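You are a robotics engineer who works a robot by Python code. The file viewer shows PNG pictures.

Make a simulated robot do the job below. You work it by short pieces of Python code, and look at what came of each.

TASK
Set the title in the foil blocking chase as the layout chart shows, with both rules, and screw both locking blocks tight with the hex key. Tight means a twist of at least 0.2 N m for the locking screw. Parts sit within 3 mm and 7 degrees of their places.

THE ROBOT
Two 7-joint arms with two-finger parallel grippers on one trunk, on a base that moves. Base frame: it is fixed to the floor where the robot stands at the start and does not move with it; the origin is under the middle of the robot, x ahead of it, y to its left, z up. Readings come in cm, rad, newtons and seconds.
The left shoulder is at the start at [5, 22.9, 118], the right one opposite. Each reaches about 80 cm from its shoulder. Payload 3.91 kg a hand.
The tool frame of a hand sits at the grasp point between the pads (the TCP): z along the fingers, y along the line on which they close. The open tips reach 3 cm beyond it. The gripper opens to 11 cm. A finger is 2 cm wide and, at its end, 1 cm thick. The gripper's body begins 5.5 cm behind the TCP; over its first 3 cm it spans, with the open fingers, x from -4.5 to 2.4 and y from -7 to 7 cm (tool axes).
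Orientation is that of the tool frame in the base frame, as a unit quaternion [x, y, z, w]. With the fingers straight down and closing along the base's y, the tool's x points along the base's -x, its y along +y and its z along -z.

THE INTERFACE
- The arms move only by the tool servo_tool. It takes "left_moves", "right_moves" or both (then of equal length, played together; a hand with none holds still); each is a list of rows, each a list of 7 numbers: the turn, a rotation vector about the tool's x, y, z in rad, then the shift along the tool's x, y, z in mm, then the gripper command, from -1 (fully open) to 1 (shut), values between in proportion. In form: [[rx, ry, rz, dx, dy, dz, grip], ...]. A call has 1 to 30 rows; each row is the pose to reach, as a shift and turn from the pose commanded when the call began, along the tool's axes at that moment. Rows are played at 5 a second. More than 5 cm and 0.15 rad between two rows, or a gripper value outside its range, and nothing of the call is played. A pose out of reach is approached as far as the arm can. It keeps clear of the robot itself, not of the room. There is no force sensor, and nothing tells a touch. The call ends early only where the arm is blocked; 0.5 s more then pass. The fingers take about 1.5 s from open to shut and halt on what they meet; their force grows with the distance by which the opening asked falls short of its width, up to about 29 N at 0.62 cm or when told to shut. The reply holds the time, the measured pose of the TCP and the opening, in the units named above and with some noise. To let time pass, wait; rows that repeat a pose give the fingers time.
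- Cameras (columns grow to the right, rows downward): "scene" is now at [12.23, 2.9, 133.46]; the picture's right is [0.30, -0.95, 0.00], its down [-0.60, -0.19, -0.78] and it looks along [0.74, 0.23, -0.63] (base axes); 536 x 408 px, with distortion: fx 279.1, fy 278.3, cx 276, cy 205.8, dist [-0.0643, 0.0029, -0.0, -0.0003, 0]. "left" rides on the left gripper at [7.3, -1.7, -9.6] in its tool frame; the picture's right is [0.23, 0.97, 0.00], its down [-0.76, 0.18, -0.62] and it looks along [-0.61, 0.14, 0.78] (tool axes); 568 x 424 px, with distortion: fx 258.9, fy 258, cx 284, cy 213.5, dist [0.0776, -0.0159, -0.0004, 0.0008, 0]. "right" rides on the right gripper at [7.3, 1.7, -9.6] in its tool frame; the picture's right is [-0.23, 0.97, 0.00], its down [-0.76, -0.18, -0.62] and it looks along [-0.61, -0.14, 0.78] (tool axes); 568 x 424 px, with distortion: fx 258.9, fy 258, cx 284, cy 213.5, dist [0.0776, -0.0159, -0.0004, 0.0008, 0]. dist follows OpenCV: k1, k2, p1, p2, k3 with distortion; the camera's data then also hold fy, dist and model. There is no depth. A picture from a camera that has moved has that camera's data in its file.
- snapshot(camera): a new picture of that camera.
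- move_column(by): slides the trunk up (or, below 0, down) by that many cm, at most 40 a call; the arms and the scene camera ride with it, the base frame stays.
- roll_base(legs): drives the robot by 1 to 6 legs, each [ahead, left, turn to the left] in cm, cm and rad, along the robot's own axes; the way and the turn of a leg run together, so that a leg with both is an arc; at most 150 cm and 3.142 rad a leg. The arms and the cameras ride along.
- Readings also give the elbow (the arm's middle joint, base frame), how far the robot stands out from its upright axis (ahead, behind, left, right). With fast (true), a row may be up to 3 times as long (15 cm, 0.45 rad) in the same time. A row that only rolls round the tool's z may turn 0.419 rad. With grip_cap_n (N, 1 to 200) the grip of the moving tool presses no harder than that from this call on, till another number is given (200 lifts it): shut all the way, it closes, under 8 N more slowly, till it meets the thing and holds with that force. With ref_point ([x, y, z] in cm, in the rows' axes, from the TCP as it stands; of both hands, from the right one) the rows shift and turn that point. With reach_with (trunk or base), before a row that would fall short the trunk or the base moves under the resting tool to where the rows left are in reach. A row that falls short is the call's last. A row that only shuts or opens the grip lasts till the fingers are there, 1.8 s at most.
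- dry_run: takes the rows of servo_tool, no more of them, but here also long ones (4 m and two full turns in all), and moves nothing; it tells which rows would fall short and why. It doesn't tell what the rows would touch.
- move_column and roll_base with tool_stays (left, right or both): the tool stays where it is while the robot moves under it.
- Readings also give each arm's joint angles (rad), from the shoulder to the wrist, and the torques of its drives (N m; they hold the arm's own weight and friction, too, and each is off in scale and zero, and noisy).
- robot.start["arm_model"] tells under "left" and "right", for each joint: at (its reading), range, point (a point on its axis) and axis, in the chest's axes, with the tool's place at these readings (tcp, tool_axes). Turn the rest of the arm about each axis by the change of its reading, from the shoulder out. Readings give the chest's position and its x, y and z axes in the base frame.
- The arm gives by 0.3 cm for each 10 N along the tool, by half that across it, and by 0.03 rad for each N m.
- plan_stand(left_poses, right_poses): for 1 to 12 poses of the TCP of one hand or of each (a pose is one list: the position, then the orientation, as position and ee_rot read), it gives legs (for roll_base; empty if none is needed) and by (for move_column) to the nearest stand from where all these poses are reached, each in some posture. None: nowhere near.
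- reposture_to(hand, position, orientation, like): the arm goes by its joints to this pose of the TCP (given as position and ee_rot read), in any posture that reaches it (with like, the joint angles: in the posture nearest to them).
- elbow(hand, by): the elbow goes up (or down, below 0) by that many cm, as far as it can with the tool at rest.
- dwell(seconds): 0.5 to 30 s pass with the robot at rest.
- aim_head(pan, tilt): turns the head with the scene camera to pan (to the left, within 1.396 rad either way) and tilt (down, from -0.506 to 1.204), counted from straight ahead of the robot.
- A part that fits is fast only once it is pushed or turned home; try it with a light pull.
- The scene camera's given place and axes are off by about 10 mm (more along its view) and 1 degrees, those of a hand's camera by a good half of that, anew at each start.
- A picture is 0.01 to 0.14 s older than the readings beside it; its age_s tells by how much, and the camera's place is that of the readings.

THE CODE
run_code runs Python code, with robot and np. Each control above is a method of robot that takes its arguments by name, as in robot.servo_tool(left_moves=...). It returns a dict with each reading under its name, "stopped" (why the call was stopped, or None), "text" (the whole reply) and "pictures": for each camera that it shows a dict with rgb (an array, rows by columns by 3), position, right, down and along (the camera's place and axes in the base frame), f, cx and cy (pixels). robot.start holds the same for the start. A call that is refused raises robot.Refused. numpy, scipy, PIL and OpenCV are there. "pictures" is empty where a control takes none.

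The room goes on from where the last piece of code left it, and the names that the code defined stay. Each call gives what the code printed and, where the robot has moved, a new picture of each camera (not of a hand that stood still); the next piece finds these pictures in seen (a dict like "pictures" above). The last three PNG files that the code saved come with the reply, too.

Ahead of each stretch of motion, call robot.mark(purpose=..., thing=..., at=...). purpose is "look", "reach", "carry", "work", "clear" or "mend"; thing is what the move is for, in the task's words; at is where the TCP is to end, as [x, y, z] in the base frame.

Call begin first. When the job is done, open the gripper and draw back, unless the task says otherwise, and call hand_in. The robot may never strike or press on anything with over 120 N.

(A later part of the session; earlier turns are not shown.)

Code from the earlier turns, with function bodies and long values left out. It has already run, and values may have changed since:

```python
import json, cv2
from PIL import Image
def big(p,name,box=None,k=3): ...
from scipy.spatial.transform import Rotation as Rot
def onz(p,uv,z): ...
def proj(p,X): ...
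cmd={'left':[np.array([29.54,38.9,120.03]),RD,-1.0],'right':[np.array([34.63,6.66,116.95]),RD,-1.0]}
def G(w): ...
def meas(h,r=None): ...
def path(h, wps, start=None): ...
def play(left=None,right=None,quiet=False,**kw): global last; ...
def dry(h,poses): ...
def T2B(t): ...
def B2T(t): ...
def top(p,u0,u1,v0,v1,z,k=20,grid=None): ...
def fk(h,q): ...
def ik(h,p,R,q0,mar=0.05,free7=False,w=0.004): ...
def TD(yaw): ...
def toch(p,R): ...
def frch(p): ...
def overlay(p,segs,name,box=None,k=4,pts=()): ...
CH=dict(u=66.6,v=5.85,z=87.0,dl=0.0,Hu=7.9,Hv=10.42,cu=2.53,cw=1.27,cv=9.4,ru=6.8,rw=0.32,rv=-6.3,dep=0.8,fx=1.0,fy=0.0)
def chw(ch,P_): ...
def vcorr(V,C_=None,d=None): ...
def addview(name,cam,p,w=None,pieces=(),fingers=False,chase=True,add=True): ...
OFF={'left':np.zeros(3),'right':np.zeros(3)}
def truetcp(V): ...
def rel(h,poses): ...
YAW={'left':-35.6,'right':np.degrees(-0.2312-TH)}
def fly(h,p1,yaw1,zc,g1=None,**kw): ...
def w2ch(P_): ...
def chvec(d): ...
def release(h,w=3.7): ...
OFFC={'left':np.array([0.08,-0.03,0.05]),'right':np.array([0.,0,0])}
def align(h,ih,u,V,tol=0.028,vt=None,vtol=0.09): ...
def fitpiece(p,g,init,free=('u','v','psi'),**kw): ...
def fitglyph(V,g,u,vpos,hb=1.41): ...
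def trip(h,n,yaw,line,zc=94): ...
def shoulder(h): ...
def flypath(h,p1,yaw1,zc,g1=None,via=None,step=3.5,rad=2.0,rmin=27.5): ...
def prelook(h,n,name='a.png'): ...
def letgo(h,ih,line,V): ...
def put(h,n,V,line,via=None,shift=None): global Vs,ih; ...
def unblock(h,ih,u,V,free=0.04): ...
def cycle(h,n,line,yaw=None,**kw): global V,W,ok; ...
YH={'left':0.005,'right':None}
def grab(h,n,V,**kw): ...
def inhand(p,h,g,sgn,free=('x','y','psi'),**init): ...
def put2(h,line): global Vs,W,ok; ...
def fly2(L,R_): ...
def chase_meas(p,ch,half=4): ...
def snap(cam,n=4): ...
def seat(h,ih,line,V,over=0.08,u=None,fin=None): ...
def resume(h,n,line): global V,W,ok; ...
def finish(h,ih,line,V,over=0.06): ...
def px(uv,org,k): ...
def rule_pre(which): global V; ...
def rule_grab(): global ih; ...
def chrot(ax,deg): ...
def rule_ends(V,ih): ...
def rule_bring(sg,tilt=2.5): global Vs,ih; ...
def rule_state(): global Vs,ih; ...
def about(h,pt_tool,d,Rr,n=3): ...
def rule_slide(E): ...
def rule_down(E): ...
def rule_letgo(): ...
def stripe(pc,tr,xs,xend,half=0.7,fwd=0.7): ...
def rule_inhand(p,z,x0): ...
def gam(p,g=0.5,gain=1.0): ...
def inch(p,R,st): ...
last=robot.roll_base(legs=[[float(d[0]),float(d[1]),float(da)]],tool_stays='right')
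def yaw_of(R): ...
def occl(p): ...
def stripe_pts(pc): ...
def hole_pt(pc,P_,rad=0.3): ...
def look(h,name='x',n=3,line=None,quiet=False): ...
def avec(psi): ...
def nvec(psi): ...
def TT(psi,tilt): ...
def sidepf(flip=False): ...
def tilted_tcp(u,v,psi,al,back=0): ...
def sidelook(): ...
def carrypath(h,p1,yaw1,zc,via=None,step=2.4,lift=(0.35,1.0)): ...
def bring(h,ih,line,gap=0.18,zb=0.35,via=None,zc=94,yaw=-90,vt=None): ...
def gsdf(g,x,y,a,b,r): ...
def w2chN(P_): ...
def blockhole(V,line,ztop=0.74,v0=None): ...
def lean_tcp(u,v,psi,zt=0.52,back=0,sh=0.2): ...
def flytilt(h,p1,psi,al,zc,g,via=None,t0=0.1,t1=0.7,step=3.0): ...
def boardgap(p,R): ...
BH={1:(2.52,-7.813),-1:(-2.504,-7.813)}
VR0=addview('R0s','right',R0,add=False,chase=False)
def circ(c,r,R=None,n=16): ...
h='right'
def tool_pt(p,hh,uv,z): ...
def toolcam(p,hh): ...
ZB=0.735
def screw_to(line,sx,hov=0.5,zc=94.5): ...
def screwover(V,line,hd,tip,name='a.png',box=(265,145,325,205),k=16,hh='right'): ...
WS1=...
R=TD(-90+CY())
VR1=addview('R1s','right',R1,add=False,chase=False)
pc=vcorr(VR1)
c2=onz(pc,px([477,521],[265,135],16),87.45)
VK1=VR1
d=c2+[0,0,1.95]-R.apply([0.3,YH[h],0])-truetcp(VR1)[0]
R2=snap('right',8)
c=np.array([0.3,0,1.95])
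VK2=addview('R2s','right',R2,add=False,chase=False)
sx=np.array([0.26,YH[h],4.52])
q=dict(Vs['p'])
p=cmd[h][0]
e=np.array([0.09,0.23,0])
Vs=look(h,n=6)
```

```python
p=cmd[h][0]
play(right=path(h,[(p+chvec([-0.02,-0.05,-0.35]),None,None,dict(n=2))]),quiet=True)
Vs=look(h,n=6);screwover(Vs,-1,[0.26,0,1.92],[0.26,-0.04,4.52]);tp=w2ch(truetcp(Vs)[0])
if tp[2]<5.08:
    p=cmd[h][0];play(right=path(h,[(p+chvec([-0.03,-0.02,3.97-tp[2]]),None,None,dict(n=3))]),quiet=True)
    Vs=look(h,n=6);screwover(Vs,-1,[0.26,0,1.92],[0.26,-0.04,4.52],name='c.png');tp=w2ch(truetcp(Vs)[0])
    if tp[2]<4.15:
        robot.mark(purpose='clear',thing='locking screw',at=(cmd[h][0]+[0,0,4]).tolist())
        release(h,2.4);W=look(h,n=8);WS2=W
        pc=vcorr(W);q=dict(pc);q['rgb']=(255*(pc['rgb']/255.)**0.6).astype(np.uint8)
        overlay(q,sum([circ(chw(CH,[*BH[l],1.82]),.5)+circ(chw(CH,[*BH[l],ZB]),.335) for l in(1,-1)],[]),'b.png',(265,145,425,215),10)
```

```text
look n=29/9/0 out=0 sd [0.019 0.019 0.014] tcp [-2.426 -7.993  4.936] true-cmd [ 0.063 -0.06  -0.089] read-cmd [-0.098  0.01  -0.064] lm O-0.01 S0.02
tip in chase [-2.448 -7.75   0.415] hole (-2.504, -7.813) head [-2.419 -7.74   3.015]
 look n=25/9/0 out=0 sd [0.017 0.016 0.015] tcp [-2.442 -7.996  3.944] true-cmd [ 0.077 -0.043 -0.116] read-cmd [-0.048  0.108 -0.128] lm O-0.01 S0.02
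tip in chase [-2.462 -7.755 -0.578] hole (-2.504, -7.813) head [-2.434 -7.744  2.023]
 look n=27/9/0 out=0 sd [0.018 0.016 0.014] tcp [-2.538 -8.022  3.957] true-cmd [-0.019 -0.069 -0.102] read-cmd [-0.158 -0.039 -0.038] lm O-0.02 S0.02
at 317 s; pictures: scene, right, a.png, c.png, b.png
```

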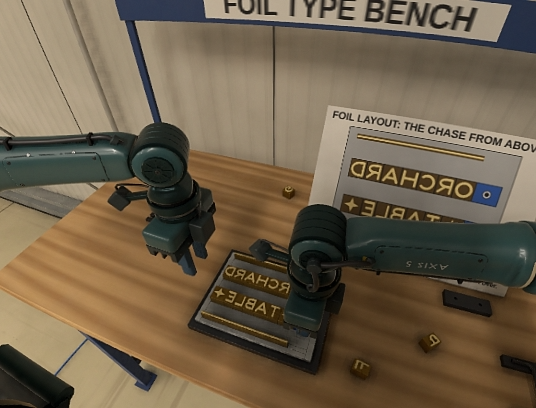

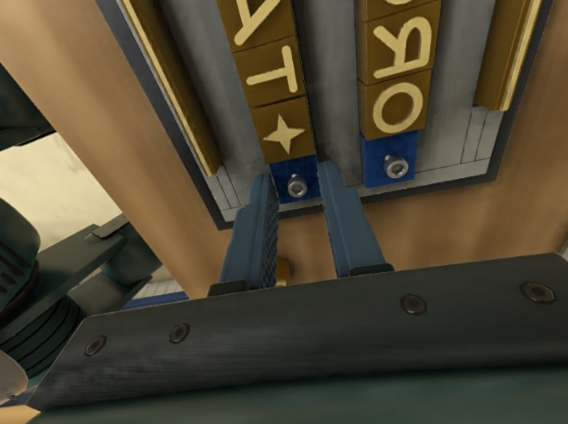

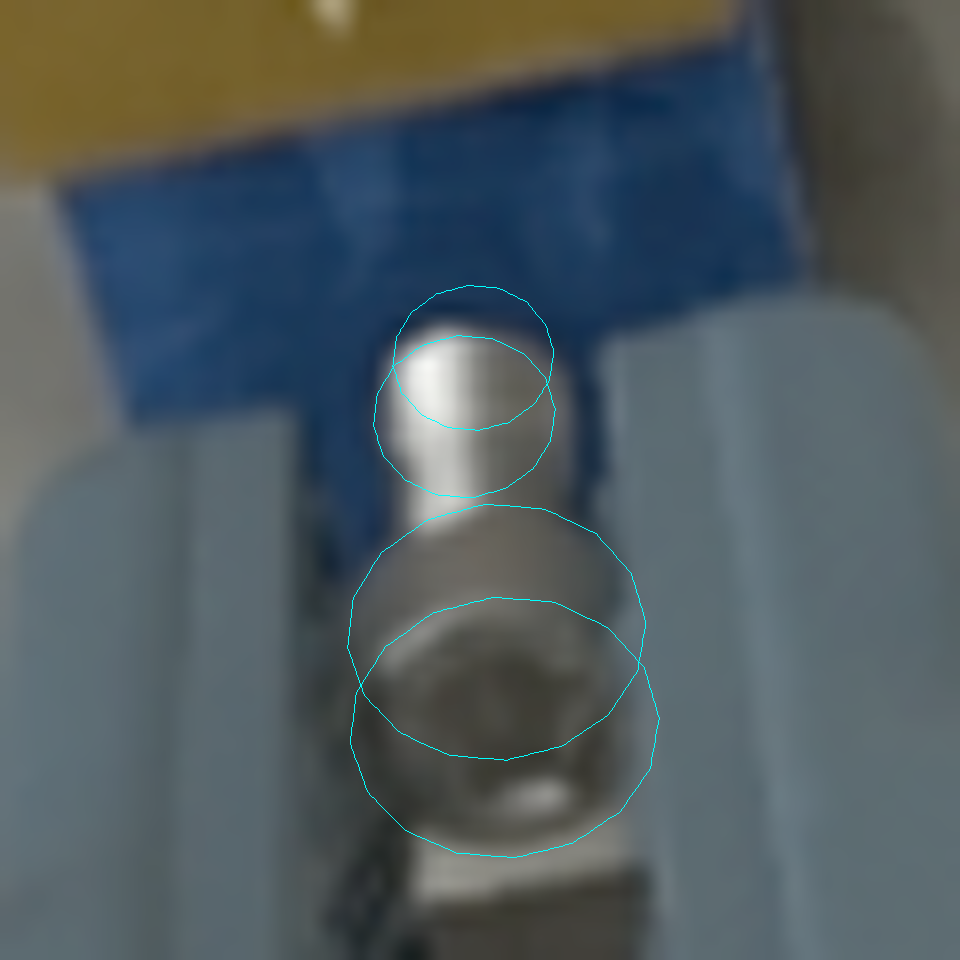

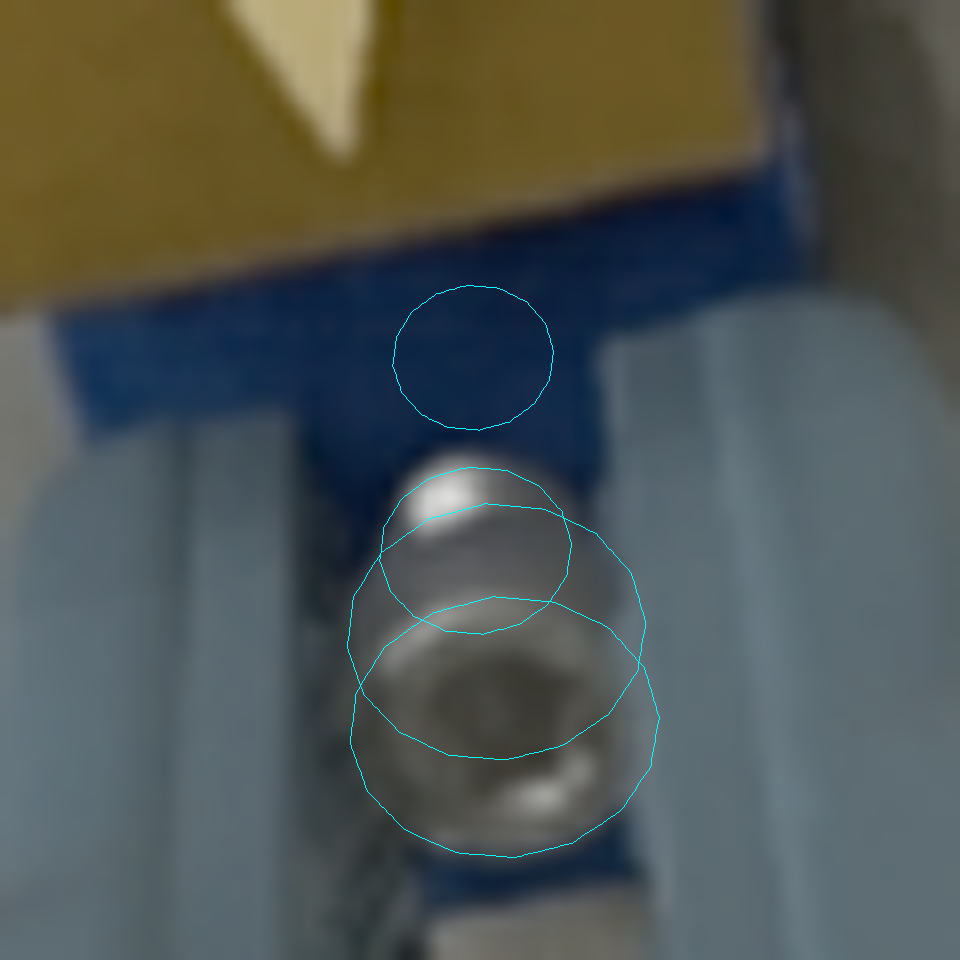

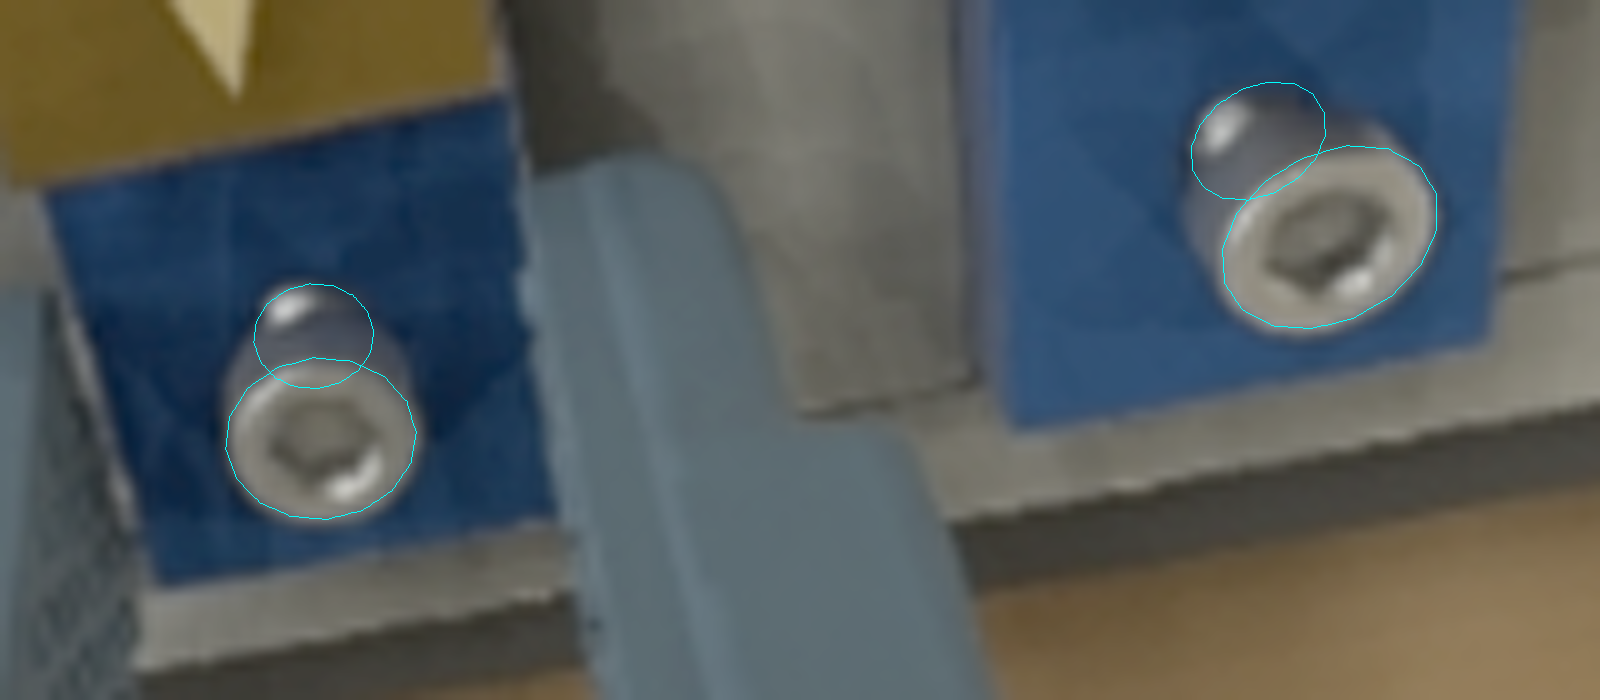

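```python
WS2=look(h,n=16)
def rect(V,c,half,z,k=200,gm=1.0):
    pc=vcorr(V);n=int(2*half*k);t=half-(np.arange(n)+.5)/k;U,V_=np.meshgrid(c[0]+t,c[1]+t,indexing='ij')
    uv=proj(pc,chw(CH,np.stack([U,V_,np.full_like(U,z)],-1)).reshape(-1,3)).reshape(n,n,2).astype(np.float32)
    im=cv2.remap(pc['rgb'].astype(np.float32),uv[...,0],uv[...,1],cv2.INTER_CUBIC).clip(0,255);return (255*(im/255)**gm).astype(np.uint8)
ims=[rect(WS2,BH[-1],0.8,1.83),rect(WS2,BH[1],0.8,1.83),rect(WS1,BH[1],0.8,1.83)]
ims=[cv2.normalize(i,None,0,255,cv2.NORM_MINMAX) for i in ims]
Image.fromarray(np.hstack(ims)).resize((1440,480),Image.BICUBIC).save('a.png')
o=[]
for Vx in(VR0,VK1,VK2):
    pc=vcorr(Vx);pc['rgb']=(255*(pc['rgb']/255.)**0.5).astype(np.uint8);o.append(np.array(top(pc,57,73,-43,-33,86.1,k=55,grid=1)))
Image.fromarray(np.hstack(o)).save('b.png')
```

```text
look n=27/9/0 out=0 sd [0.018 0.016 0.014] tcp [-2.538 -8.022  3.957] true-cmd [-0.019 -0.069 -0.102] read-cmd [-0.158 -0.039 -0.038] lm O-0.02 S0.02
at 317 s; pictures: a.png, b.png
```

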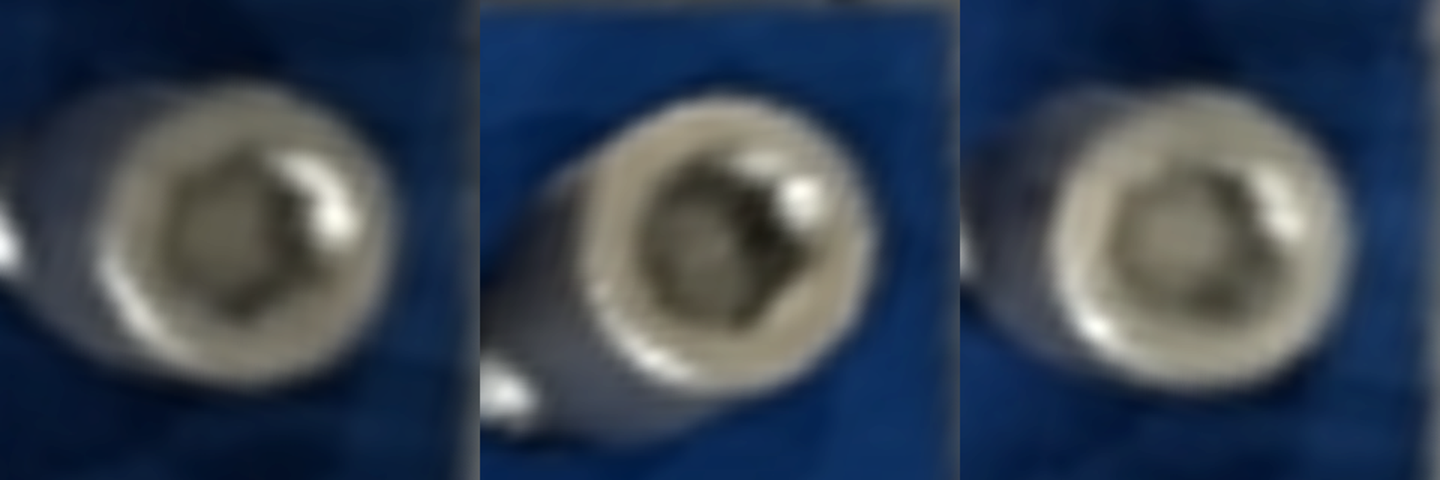

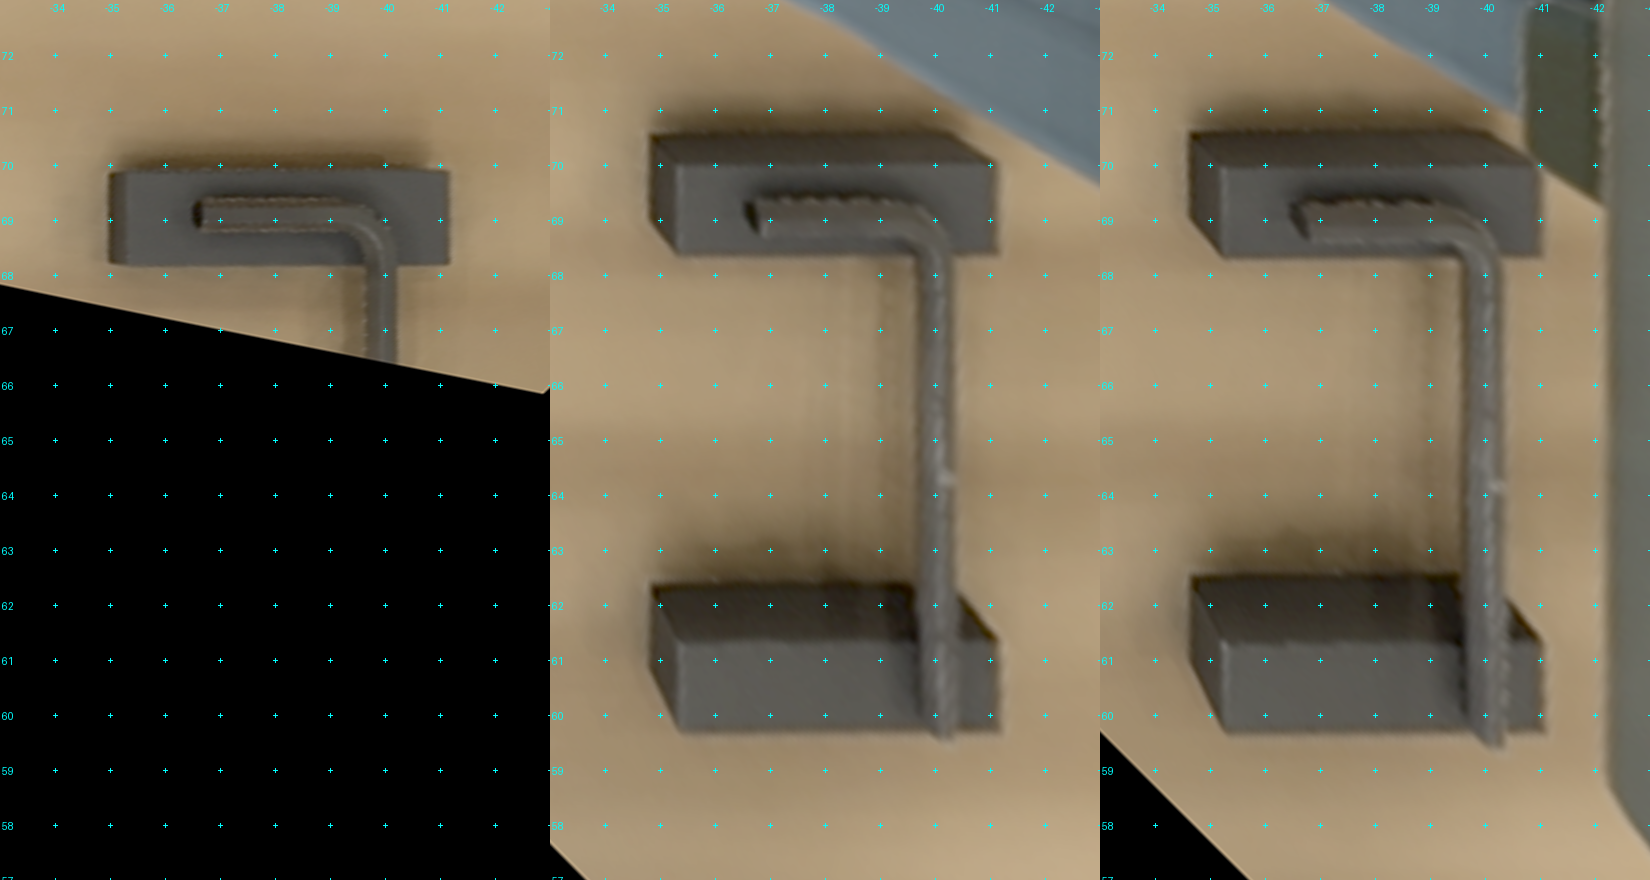

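```python
def RH(phi,pitch=0):
    z=avec(phi)*np.cos(np.radians(pitch))+np.array([0,0,-np.sin(np.radians(pitch))]);x=avec(phi)*np.sin(np.radians(pitch))+np.array([0,0,np.cos(np.radians(pitch))])
    return Rot.from_matrix(np.c_[x,np.cross(z,x),z])
print((RH(0,90)*TD(-180).inv()).magnitude())
def ikpath(h,poses,q=None,show=True):
    q=np.array(last[h+'_joint angles']) if q is None else q
    for p,R,g in poses:
        q,ok_,pt=ik(h,*toch(p,R),q)
        if show: print(ok_,q.round(2),'elbow',B2T(frch(pt[3])).round(0),'wrist',B2T(frch(pt[5])).round(0))
    return q
KG=np.array([62.9,-39.95,86.1]);pk=T2B(KG)+[0,0,2.0]
A=flypath('right',pk+[0,0,3],-180,93.8,G(2.4));q0=ikpath('right',A[::4]+[(pk,TD(-180),1)])
hole=lambda l:chw(CH,[*BH[l],0])
for phi in(60,75,90):
    print('phi',phi);kh=hole(-1)+[0,0,8.5];B=[]
    for s in np.linspace(0,1,7)[1:]:
        R=RH(phi*s,90*(1-s));c=(T2B(KG)+[0,0,6])*(1-s)+kh*s;B.append((c-R.apply([0,0,2.0]),R,1.))
    ikpath('right',B,q0)
ikpath('left',[(hole(-1)+[0,0,12],TD(-90),0),(hole(-1)+[0,0,8.2],TD(-90),0),(hole(1)+[0,0,8.2],TD(-90),0)])
```

```text
2.0370966193738691e-16
True [ 1.44  0.07 -1.7   1.76 -1.73  1.46  0.1 ] elbow [ 65. -32. 115.] wrist [ 64.  -2. 111.]
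True [ 1.47  0.44 -1.68  2.06 -1.73  1.48  0.49] elbow [ 63. -43. 116.] wrist [ 64. -13. 113.]
True [ 1.46  0.89 -1.69  2.25 -1.75  1.46  0.75] elbow [ 55. -54. 117.] wrist [ 63. -26. 113.]
True [ 1.46  1.32 -1.68  2.24 -1.73  1.41  0.85] elbow [ 43. -61. 118.] wrist [ 63. -38. 113.]
True [ 1.34  1.31 -1.76  2.16 -1.86  1.27  0.87] elbow [ 43. -61. 117.] wrist [ 63. -40. 107.]
phi 60
True [ 1.42  1.31 -1.69  2.45 -2.02  1.29  1.  ] elbow [ 43. -61. 117.] wrist [ 58. -35. 113.]
False [ 1.25  1.18 -1.6   2.46 -2.31  1.17  1.03] elbow [ 47. -59. 115.] wrist [ 57. -31. 111.]
False [ 0.99  1.07 -1.54  2.46 -2.75  1.01  1.06] elbow [ 48. -57. 110.] wrist [ 55. -28. 107.]
False [-0.16  0.52 -0.51  2.46 -2.81  0.95  0.08] elbow [ 31. -45.  92.] wrist [ 52. -26. 103.]
True [-0.15  0.52 -0.65  2.4  -2.78  0.62 -0.04] elbow [ 31. -45.  92.] wrist [ 51. -24. 100.]
True [ 0.09  0.54 -0.93  2.16 -2.66  0.18 -0.09] elbow [ 38. -45.  92.] wrist [ 54. -20.  96.]
phi 75
True [ 1.42  1.32 -1.69  2.45 -2.01  1.28  0.94] elbow [ 43. -61. 117.] wrist [ 58. -35. 113.]
False [ 1.26  1.22 -1.61  2.46 -2.27  1.1   0.91] elbow [ 46. -60. 115.] wrist [ 57. -32. 111.]
False [ 1.03  1.15 -1.55  2.46 -2.64  0.85  0.88] elbow [ 46. -59. 112.] wrist [ 55. -30. 107.]
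False [ 0.43  1.02 -1.07  2.46 -2.81  0.67  0.59] elbow [ 42. -57. 103.] wrist [ 53. -29. 104.]
True [ 0.43  0.89 -1.14  2.33 -2.81  0.33  0.42] elbow [ 43. -54. 101.] wrist [ 55. -26. 100.]
True [ 0.63  0.72 -1.38  2.06 -2.81 -0.09  0.42] elbow [ 49. -50. 100.] wrist [ 59. -22.  96.]
phi 90
True [ 1.42  1.33 -1.69  2.45 -2.    1.26  0.89] elbow [ 43. -61. 118.] wrist [ 58. -35. 113.]
False [ 1.27  1.26 -1.63  2.46 -2.23  1.04  0.78] elbow [ 45. -60. 116.] wrist [ 57. -33. 111.]
False [ 1.08  1.22 -1.58  2.46 -2.5   0.73  0.69] elbow [ 45. -59. 113.] wrist [ 56. -32. 108.]
True [ 0.94  1.14 -1.56  2.44 -2.73  0.45  0.65] elbow [ 46. -58. 111.] wrist [ 55. -30. 105.]
True [ 1.01  0.96 -1.68  2.22 -2.77  0.03  0.59] elbow [ 50. -56. 109.] wrist [ 59. -28. 100.]
True [ 1.05  0.69 -1.76  1.9  -2.81 -0.41  0.62] elbow [ 56. -50. 106.] wrist [ 64. -23.  96.]
True [ 1.55  0.53 -1.59  2.13  1.54 -1.56  0.06] elbow [ 64.  28. 118.] wrist [ 64.  -2. 118.]
True [ 1.48  0.53 -1.65  2.12  1.44 -1.51  0.06] elbow [ 64.  28. 116.] wrist [ 64.  -2. 114.]
True [ 1.49  0.51 -1.64  1.94  1.46 -1.5  -0.1 ] elbow [ 64.  28. 117.] wrist [ 69.  -2. 114.]
at 317 s; pictures: none, as the robot has not moved
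```

```python
def fkw(h,q):
    p,R,ax,pt=fk(h,q);Rc=Rot.from_matrix(np.array(last['chest axes']).T);return frch(p),Rc*Rot.from_matrix(R)
p_,R_=fkw('right',np.array(last['right_joint angles']));print(p_-meas('right')[0],(R_*meas('right')[1].inv()).magnitude())
ql=ikpath('right',[(pk+[0,0,5],TD(-180),1)],q0)
best={}
for phi in(70,80,90,100):
    R=RH(phi);p=hole(-1)+[0,0,8.5]-R.apply([0,0,2.0])
    for seed in([1.4,0.6,-1.9,1.9,-1.7,-0.7,-0.3],[1.0,0.6,-1.8,1.9,-2.0,-0.5,-0.3]):
        q,ok_,pt=ik('right',*toch(p,R),np.array(seed));print(phi,ok_,q.round(2),'elbow',B2T(frch(pt[3])).round(0))
        best.setdefault(phi,q)
for s in np.linspace(0,1,9):
    q=ql*(1-s)+best[80]*s;p_,R_=fkw('right',q);z=B2T(R_.apply([0,0,1]));x=B2T(R_.apply([1,0,0]));print(B2T(p_).round(1),'z',z.round(2),'x',x.round(2))
```

```text
[0.199 0.133 0.017] 0.0016324091017477552
True [ 1.44  1.35 -1.69  2.22 -1.74  1.39  0.85] elbow [ 42. -61. 118.] wrist [ 63. -40. 112.]
70 True [ 1.25  0.62 -2.13  2.1  -1.38 -0.64 -0.74] elbow [ 58. -48. 110.]
70 True [ 1.01  0.7  -1.86  2.1  -1.44 -0.43 -0.81] elbow [ 55. -50. 105.]
80 True [ 1.32  0.62 -2.15  2.01 -1.78 -0.55 -0.31] elbow [ 59. -48. 111.]
80 True [ 1.11  0.7  -1.9   2.01 -2.   -0.38 -0.18] elbow [ 56. -50. 107.]
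90 True [ 1.49  0.51 -2.32  1.9  -2.02 -0.7   0.03] elbow [ 62. -45. 115.]
90 True [ 1.36  0.59 -2.14  1.9  -2.22 -0.58  0.16] elbow [ 60. -47. 112.]
100 True [ 1.59  0.38 -2.43  1.77 -2.17 -0.88  0.26] elbow [ 63. -42. 118.]
100 True [ 1.48  0.48 -2.28  1.77 -2.36 -0.77  0.38] elbow [ 62. -45. 115.]
[ 62.9 -39.9  93.1] z [ 0. -0. -1.] x [ 1. -0.  0.]
[ 65.1 -34.4  91.3] z [ 0.08  0.18 -0.98] x [0.97 0.2  0.12]
[ 66.7 -28.7  90.2] z [ 0.14  0.36 -0.92] x [0.9  0.35 0.27]
[ 67.5 -23.2  89.8] z [ 0.17  0.53 -0.83] x [0.78 0.43 0.44]
[ 67.6 -18.1  90.1] z [ 0.19  0.69 -0.7 ] x [0.64 0.45 0.62]
[ 67.2 -13.4  90.9] z [ 0.2   0.81 -0.55] x [0.48 0.41 0.78]
[66.4 -9.5 92.1] z [ 0.19  0.91 -0.38] x [0.32 0.31 0.9 ]
[65.2 -6.3 93.7] z [ 0.18  0.96 -0.19] x [0.15 0.16 0.97]
[63.7 -4.  95.5] z [0.17 0.98 0.  ] x [-0. -0.  1.]
at 317 s; pictures: none, as the robot has not moved
```

```python
KG=np.array([63.1,-39.95,86.1]);pk=T2B(KG)+[0,0,2.0]
robot.mark(purpose='reach',thing='hex key',at=pk.tolist())
fly('right',pk+[0,0,2.8]-OFF['right'],-180,93.5,G(2.4),step=3.5)
R1=snap('right',8);VK3=addview('R3k','right',R1,add=False,chase=False);VK3['d'][2]=0.5*(cmd[h][0][2]+meas(h)[0][2])-VK3['c'][2]
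pc=vcorr(VK3);pc['rgb']=(255*(pc['rgb']/255.)**0.5).astype(np.uint8);top(pc,57,72,-44,-34,86.1,k=70,grid=1).save('a.png');print(B2T(truetcp(VK3)[0]))
```

```text
right pos [ 67.44 -31.62  90.82] err [-0.175 -0.012 -0.08 ] roterr deg [-0.21 -0.36  0.27] w 2.36 q [1.372, 1.33, -1.703, 2.196, -1.81, 1.337, 0.866]
R3k 0 0 {}
[ 62.847 -40.163  90.86 ]
at 320 s; pictures: scene, right, a.png
```

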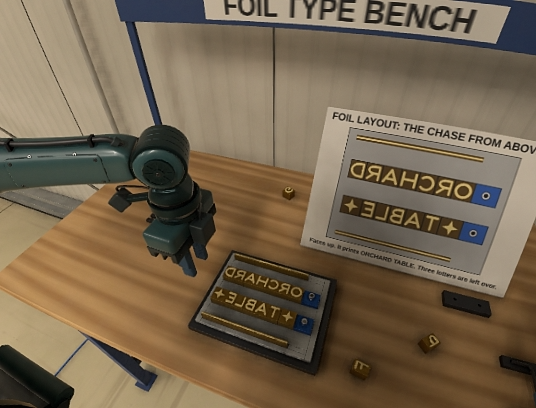

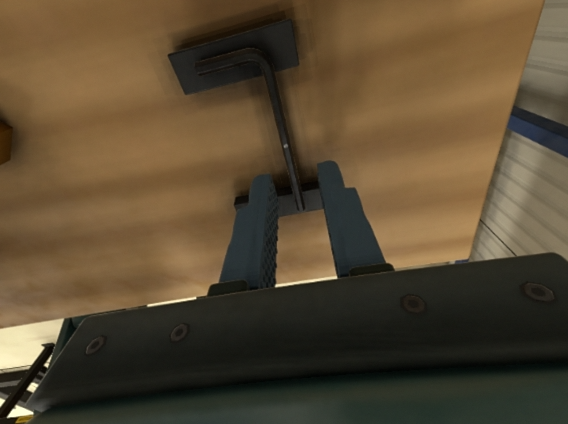

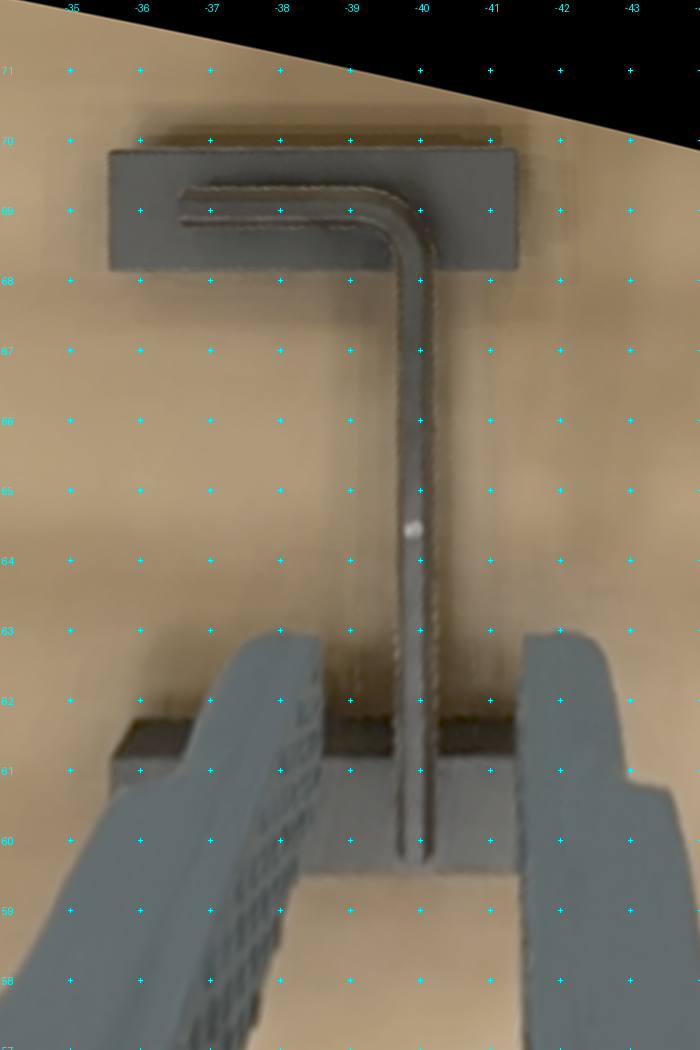

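```python
d=T2B([63.0,-39.93,88.12])-truetcp(VK3)[0];print(d);p=cmd[h][0]
r=play(right=path(h,[(p+d*[1,1,.4],None,G(1.9),dict(n=2,ease=False)),(p+d,None,G(1.6),dict(n=2))]))
R2=snap('right',8);q=toolcam(R2,h);q['rgb']=(255*(q['rgb']/255.)**0.5).astype(np.uint8)
def keysegs(o,ex,ey,r=0.25):
    # o: point on long axis level with short arm's centre line; ex: toward long tip; ey: along short arm
    o=np.array(o,float);ex=np.array(ex,float);ey=np.array(ey,float);a=np.linspace(0,np.pi/2,6);rb=0.85
    P_=[o+ex*9.3]+[o+ex*(rb-rb*np.sin(t))+ey*(rb-rb*np.cos(t)) for t in a]+[o+ey*3.38]
    return [(P_[i],P_[i+1]) for i in range(len(P_)-1)]
overlay(q,keysegs([6.05,0,2.0],[-1,0,0],[0,-1,0]),'a.png',(170,20,370,260),4)
```

```text
[ 0.122  0.25  -2.74 ]
right pos [ 67.76 -31.34  88.19] err [0.024 0.018 0.03 ] roterr deg [-0.21 -0.24  0.15] w 1.56 q [1.314, 1.29, -1.728, 2.152, -1.868, 1.276, 0.881]
at 322 s; pictures: scene, right, a.png
```

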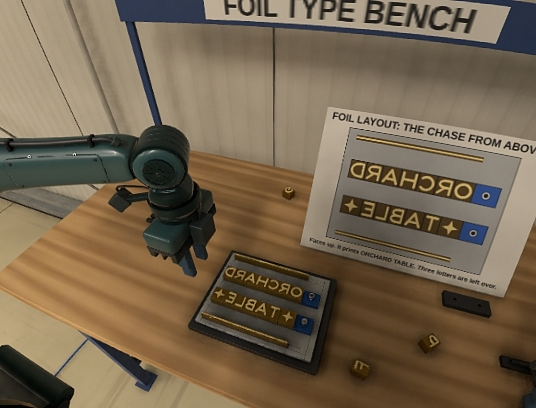

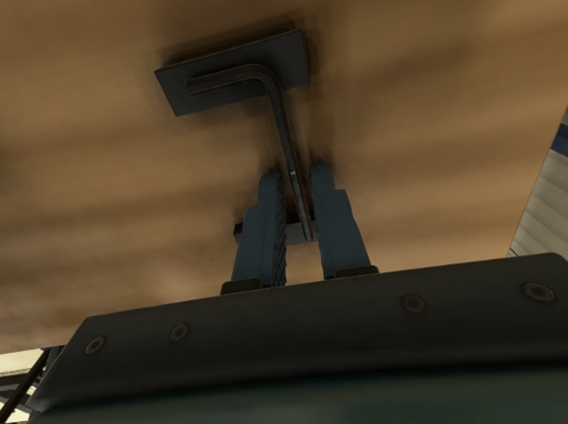

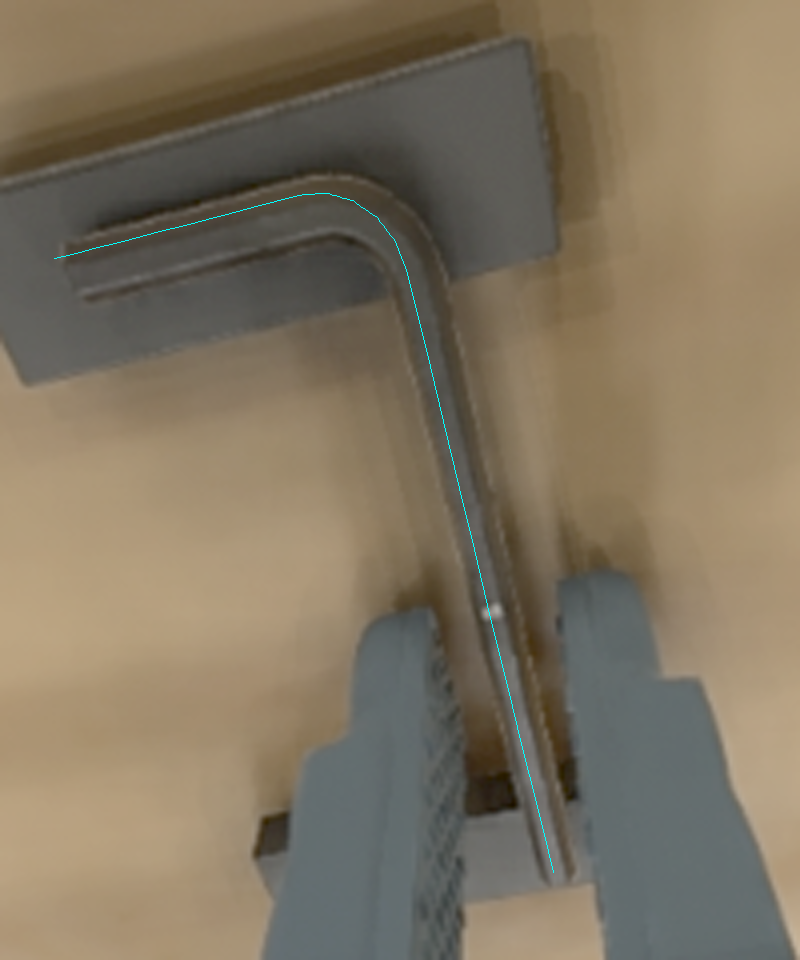

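```python
r=play(right=path(h,[(None,None,1.0,dict(n=1))]));KPICK=(cmd[h][0].copy(),cmd[h][1],meas(h)[0].copy(),np.array(last['right_joint angles']))
R3=snap('right',8);q=toolcam(R3,h);q['rgb']=(255*(q['rgb']/255.)**0.5).astype(np.uint8)
overlay(q,keysegs([5.93,0,2.0],[-1,0,0],[0,-1,0]),'a.png',(170,20,370,260),4)
p0,R0_,_=cmd[h];PHI=80
RHo=RH(PHI);pHo=hole(-1)+[0,0,8.5]-RHo.apply([0,0,2.0])
qa,_,_=ik('right',*toch(p0+[0,0,2.0],R0_),KPICK[3]);qb,okb,_=ik('right',*toch(pHo,RHo),best[80])
def raise_dq(q,dz):
    pp,RR,ax,pt=fk('right',q);J=np.cross(ax,pp-pt).T[:,:4];return np.r_[np.linalg.pinv(J)@[0,0,dz],0,0,0]
dq=raise_dq((qa+qb)/2,4.5);print(dq.round(3))
def jpath(qa,qb,dq,Pa,Pb,N,g):
    Fa=fkw('right',qa);Fb=fkw('right',qb);out=[]
    for i in range(1,N+1):
        s=i/N;s=s-0.4*np.sin(2*np.pi*s)/(2*np.pi);q=qa*(1-s)+qb*s+dq*np.sin(np.pi*s);p,R=fkw('right',q)
        p=p+(Pa[0]-Fa[0])*(1-s)+(Pb[0]-Fb[0])*s;R=Rot.from_rotvec((Pa[1]*Fa[1].inv()).as_rotvec()*(1-s)+(Pb[1]*Fb[1].inv()).as_rotvec()*s)*R
        out.append((p,R,g))
    return out
KC=[(p0+[0,0,z],R0_,1.) for z in(0.3,1.0,2.0)]+jpath(qa,qb,dq,(p0+[0,0,2.0],R0_),(pHo,RHo),21,1.)
print(max((KC[i+1][1]*KC[i][1].inv()).magnitude() for i in range(len(KC)-1)),max(np.linalg.norm(KC[i+1][0]-KC[i][0]) for i in range(len(KC)-1)))
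for p,R,g in KC[::2]+[KC[-1]]: print(B2T(p).round(1),'keytip',B2T(p+R.apply([-3.4,0,2])).round(1),'body low',min(B2T(p+R.apply([[x,y,-5.5] for x in(-4.5,2.4) for y in(-7,7)]))[:,2]).round(1))
print(dry(h,KC))
```

```text
right pos [ 67.76 -31.34  88.19] err [0.024 0.018 0.03 ] roterr deg [-0.21 -0.24  0.15] w 0.47 q [1.314, 1.29, -1.728, 2.152, -1.868, 1.276, 0.881]
[0.058 0.074 0.035 0.1   0.    0.    0.   ]
0.14141079428627934 2.738367333026559
[ 63.2 -39.7  88.5] keytip [ 59.8 -39.7  86.5] body low 94.0
[ 63.2 -39.7  90.2] keytip [ 59.8 -39.7  88.2] body low 95.7
[ 64.2 -37.   90. ] keytip [ 61.  -37.1  87.8] body low 94.6
[ 65.2 -33.6  90.1] keytip [ 62.2 -33.9  87.6] body low 93.5
[ 66.2 -29.3  90.6] keytip [ 63.5 -29.7  87.8] body low 92.5
[ 66.8 -24.2  91.5] keytip [ 64.6 -24.5  88.3] body low 91.7
[ 67.  -18.9  92.8] keytip [ 65.3 -19.   89.2] body low 91.3
[ 66.6 -14.1  93.9] keytip [ 65.5 -13.8  90.2] body low 91.1
[ 66.  -10.4  94.7] keytip [65.3 -9.5 90.9] body low 91.0
[65.3 -7.6 95.1] keytip [65.  -6.4 91.4] body low 91.0
[64.6 -5.8 95.3] keytip [64.7 -4.2 91.7] body low 90.9
[64.  -4.5 95.4] keytip [64.3 -2.6 92. ] body low 91.0
[63.7 -4.  95.5] keytip [64.1 -2.  92.1] body low 91.0
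every row is in reach
at 322 s; pictures: scene, right, a.png
```

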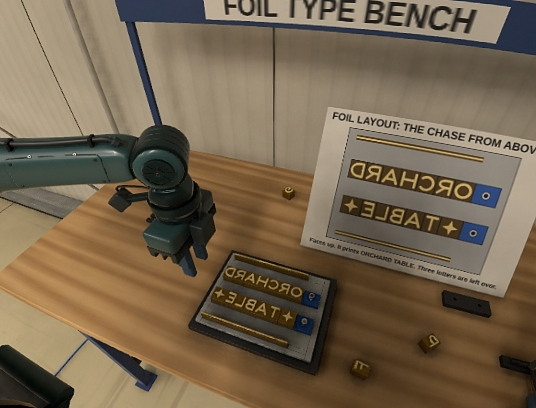

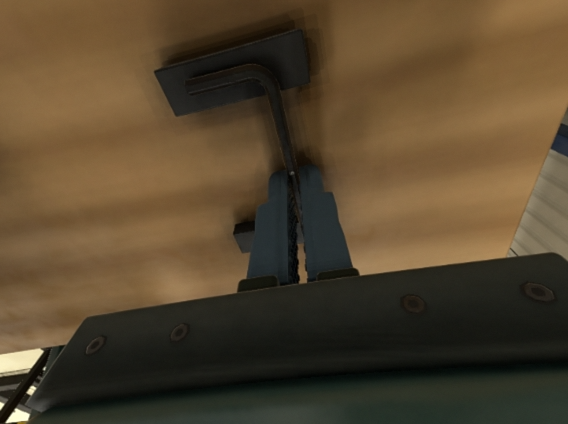

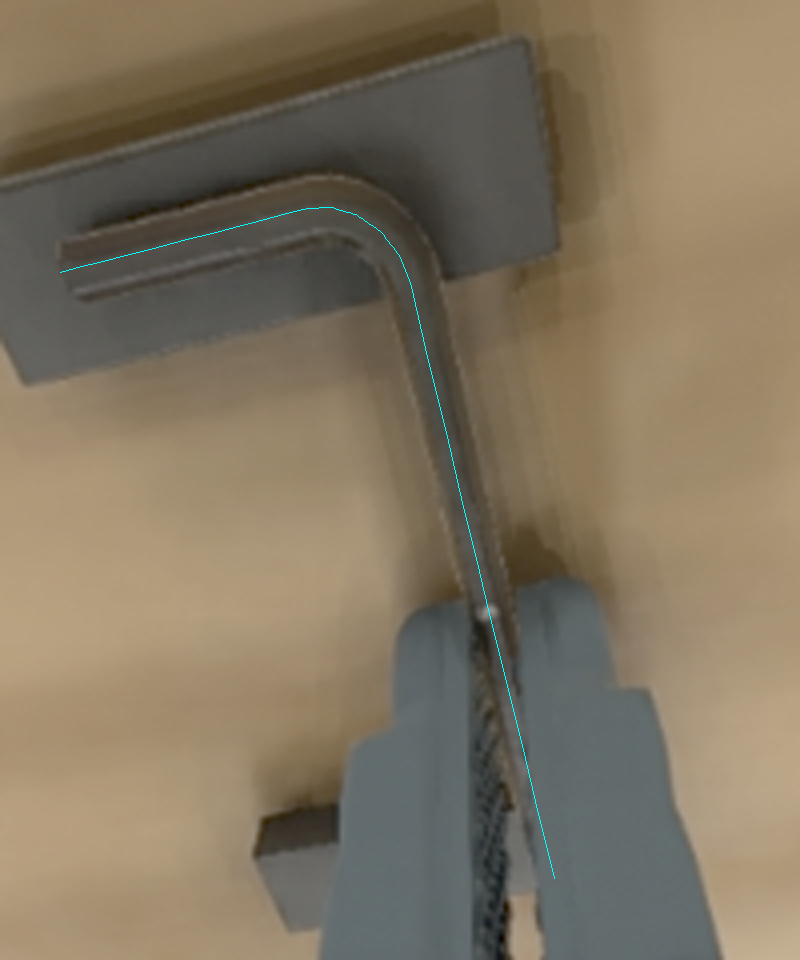

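```python
dq=raise_dq((qa+qb)/2,6.0)
KC=[(p0+[0,0,z],R0_,1.) for z in(0.3,1.0,2.0)]+jpath(qa,qb,dq,(p0+[0,0,2.0],R0_),(pHo,RHo),21,1.)
YL=PHI-90;RL=TD(YL);KO=np.array([-0.5,0,0.3])
bend=pHo+RHo.apply([5.93,0,2.0]);pL=bend-RL.apply(KO);print(B2T(pL))
pl0=cmd['left'][0];N=16;LP=[]
for i in range(1,N+1):
    s=i/N;s=s-0.6*np.sin(2*np.pi*s)/(2*np.pi);p=pl0*(1-s)+(pL+[0,0,4.8])*s;p[2]=pl0[2]+(pL[2]+4.8-pl0[2])*np.sin(s*np.pi/2)
    LP.append((p,TD(-90+(YL+90)*s),G(2.6)))
LP=[tuple(cmd['left'])]*(len(KC)-N)+LP
t=robot.dry_run(left_moves=rel('left',LP+[(pL,RL,0)]),right_moves=rel('right',KC+[KC[-1]]))['text'];print(t)
if 'every row' in t:
    robot.mark(purpose='carry',thing='hex key',at=pHo.tolist())
    r=play(left=LP,right=KC);YAW['left']=YL
```

```text
[ 63.603  -1.904 101.729]
every row is in reach
left pos [ 63.31   6.07 106.67] err [-0.019 -0.123  0.141] roterr deg [ 0.58  0.1  -0.16] w 2.63 q [1.744, 0.524, -1.508, 2.112, 1.777, -1.63, 1.452]
right pos [63.65  4.2  95.38] err [-0.084  0.028 -0.119] roterr deg [-0.23  0.12 -0.16] w 0.47 q [0.398, 0.639, -1.058, 2.012, -1.087, 0.333, -1.389]
at 327 s; pictures: scene, right, left
```

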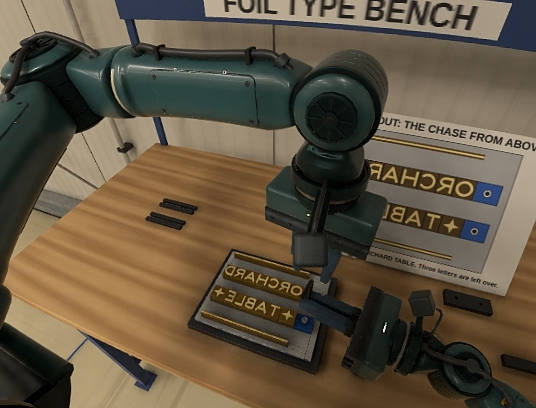

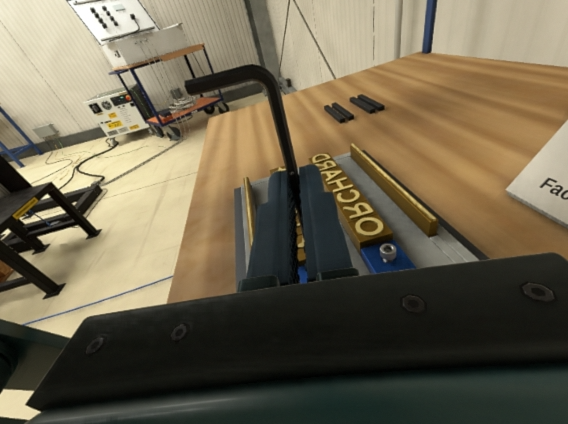

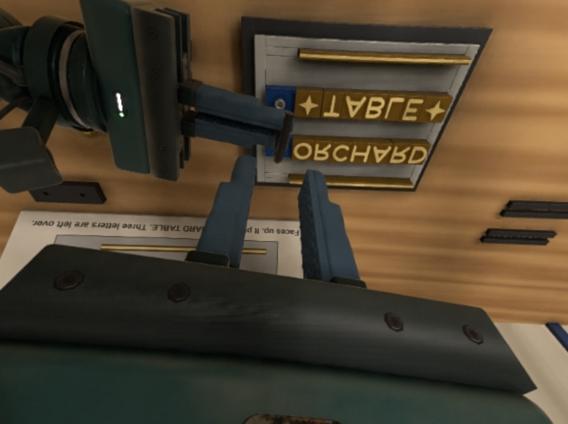

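```python
print(B2T(np.array(last['right_elbow'])),last['chest position'])
VL=look('left',n=8);VR=look('right',n=8)
def gm(pc,g=0.5):
    q=dict(pc);q['rgb']=(255*(pc['rgb']/255.)**g).astype(np.uint8);return q
pp,RR=truetcp(VR);ks=keysegs(pp+RR.apply([5.93,0,2.0]),RR.apply([-1,0,0]),RR.apply([0,-1,0]))
overlay(gm(vcorr(VL)),ks,'a.png',(240,80,340,190),9);overlay(gm(vcorr(VR)),ks,'b.png',(170,40,370,260),4)
tl,Rl=truetcp(VL);print('bend in left tool',Rl.inv().apply(pp+RR.apply([5.93,0,2.0])-tl),'axis',Rl.inv().apply(RR.apply([-1,0,0])),'short',Rl.inv().apply(RR.apply([0,-1,0])))
```

```text
[ 44.824 -48.317  95.15 ] [30.79, -4.03, 118.82]
 look n=20/25/0 out=0 sd [0.036 0.045 0.035] tcp [-2.952 -7.916 19.61 ] true-cmd [ 0.045 -0.191  0.08 ] read-cmd [-0.035 -0.12   0.141] lm C0.02 R0.02 O-0.00 A0.02 T0.01 S0.02
 look n=16/24/0 out=0 sd [0.037 0.03  0.037] tcp [ -2.852 -10.005   8.182] true-cmd [ 0.004 -0.223 -0.318] read-cmd [-0.08   0.039 -0.119] lm C0.02 O-0.01
bend in left tool [-0.468 -0.072  5.511] axis [ 0.002 -0.019  1.   ] short [ 1.    -0.001 -0.002]
at 327 s; pictures: a.png, b.png
```

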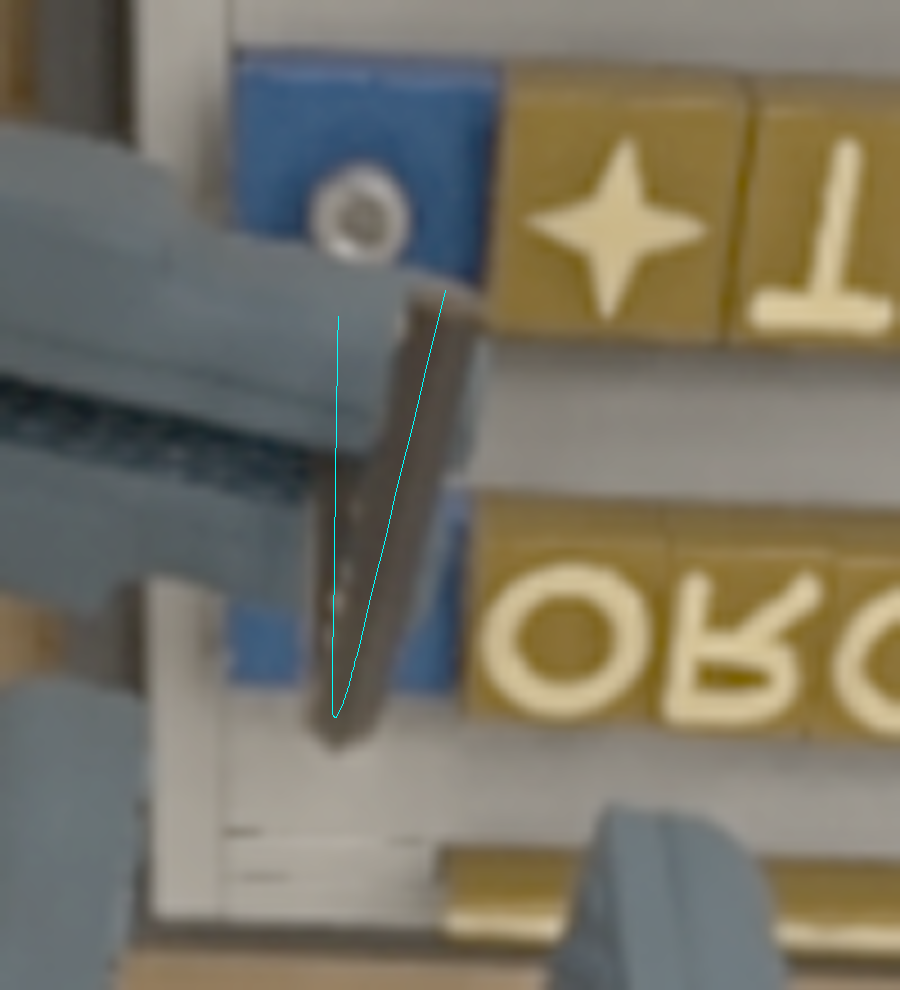

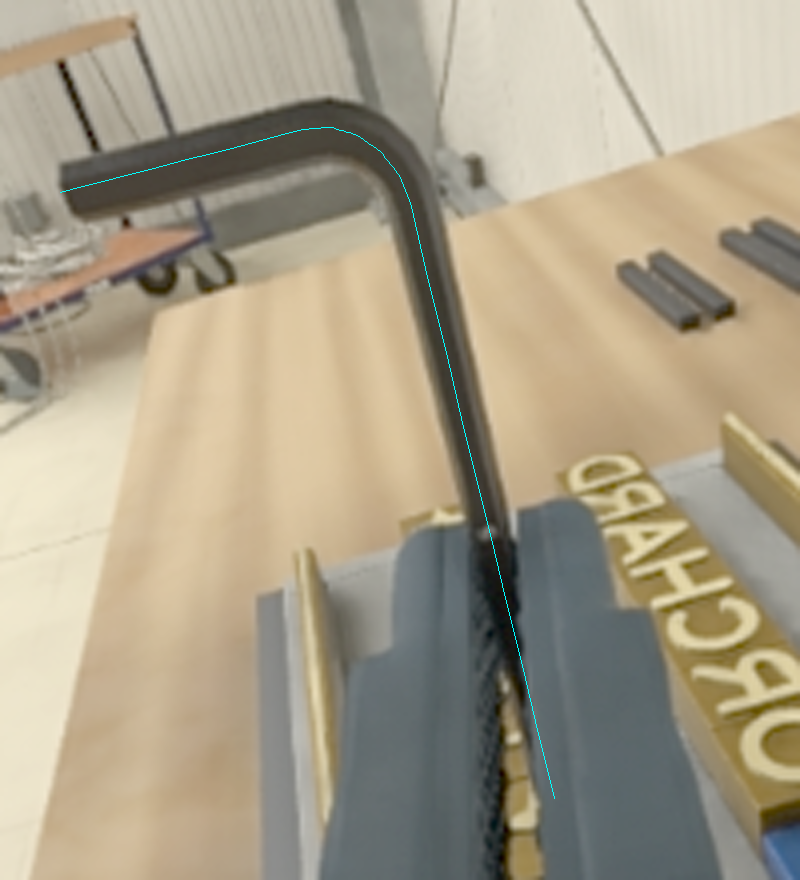

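```python
hL='left';p,R,g=cmd[hL];tg=p+R.apply([0.02,-0.07,5.15])
robot.mark(purpose='reach',thing='hex key',at=tg.tolist())
r=play(left=path(hL,[(tg,None,G(1.8),dict(n=4))]))
VL=look('left',n=8);VR=look('right',n=8)
pp,RR=truetcp(VR);ks=keysegs(pp+RR.apply([5.93,0,2.0]),RR.apply([-1,0,0]),RR.apply([0,-1,0]))
tl,Rl=truetcp(VL);print('bend in left tool',Rl.inv().apply(pp+RR.apply([5.93,0,2.0])-tl),'axis',Rl.inv().apply(RR.apply([-1,0,0])),'short',Rl.inv().apply(RR.apply([0,-1,0])))
overlay(gm(toolcam(VL['p'],hL)),keysegs(KO,[0,0,1],[1,0,0]),'a.png',(230,110,330,240),8)
```

```text
left pos [ 63.23   6.09 101.4 ] err [-0.076 -0.034  0.021] roterr deg [ 0.58  0.1  -0.16] w 1.81 q [1.669, 0.527, -1.607, 2.142, 1.649, -1.546, 1.466]
 look n=8/25/0 out=0 sd [0.033 0.034 0.039] tcp [-3.062 -7.922 14.347] true-cmd [-0.034 -0.132 -0.033] read-cmd [-0.08  -0.024  0.021] lm C0.01 R0.01 A0.01 T-0.01 S0.02
 look n=15/23/0 out=0 sd [0.037 0.03  0.036] tcp [-2.861 -9.997  8.219] true-cmd [-0.005 -0.215 -0.281] read-cmd [-0.08   0.039 -0.079] lm C0.02 O-0.01
bend in left tool [-0.573  0.033  0.214] axis [ 0.003 -0.02   1.   ] short [ 1.    -0.    -0.003]
at 329 s; pictures: scene, left, a.png
```

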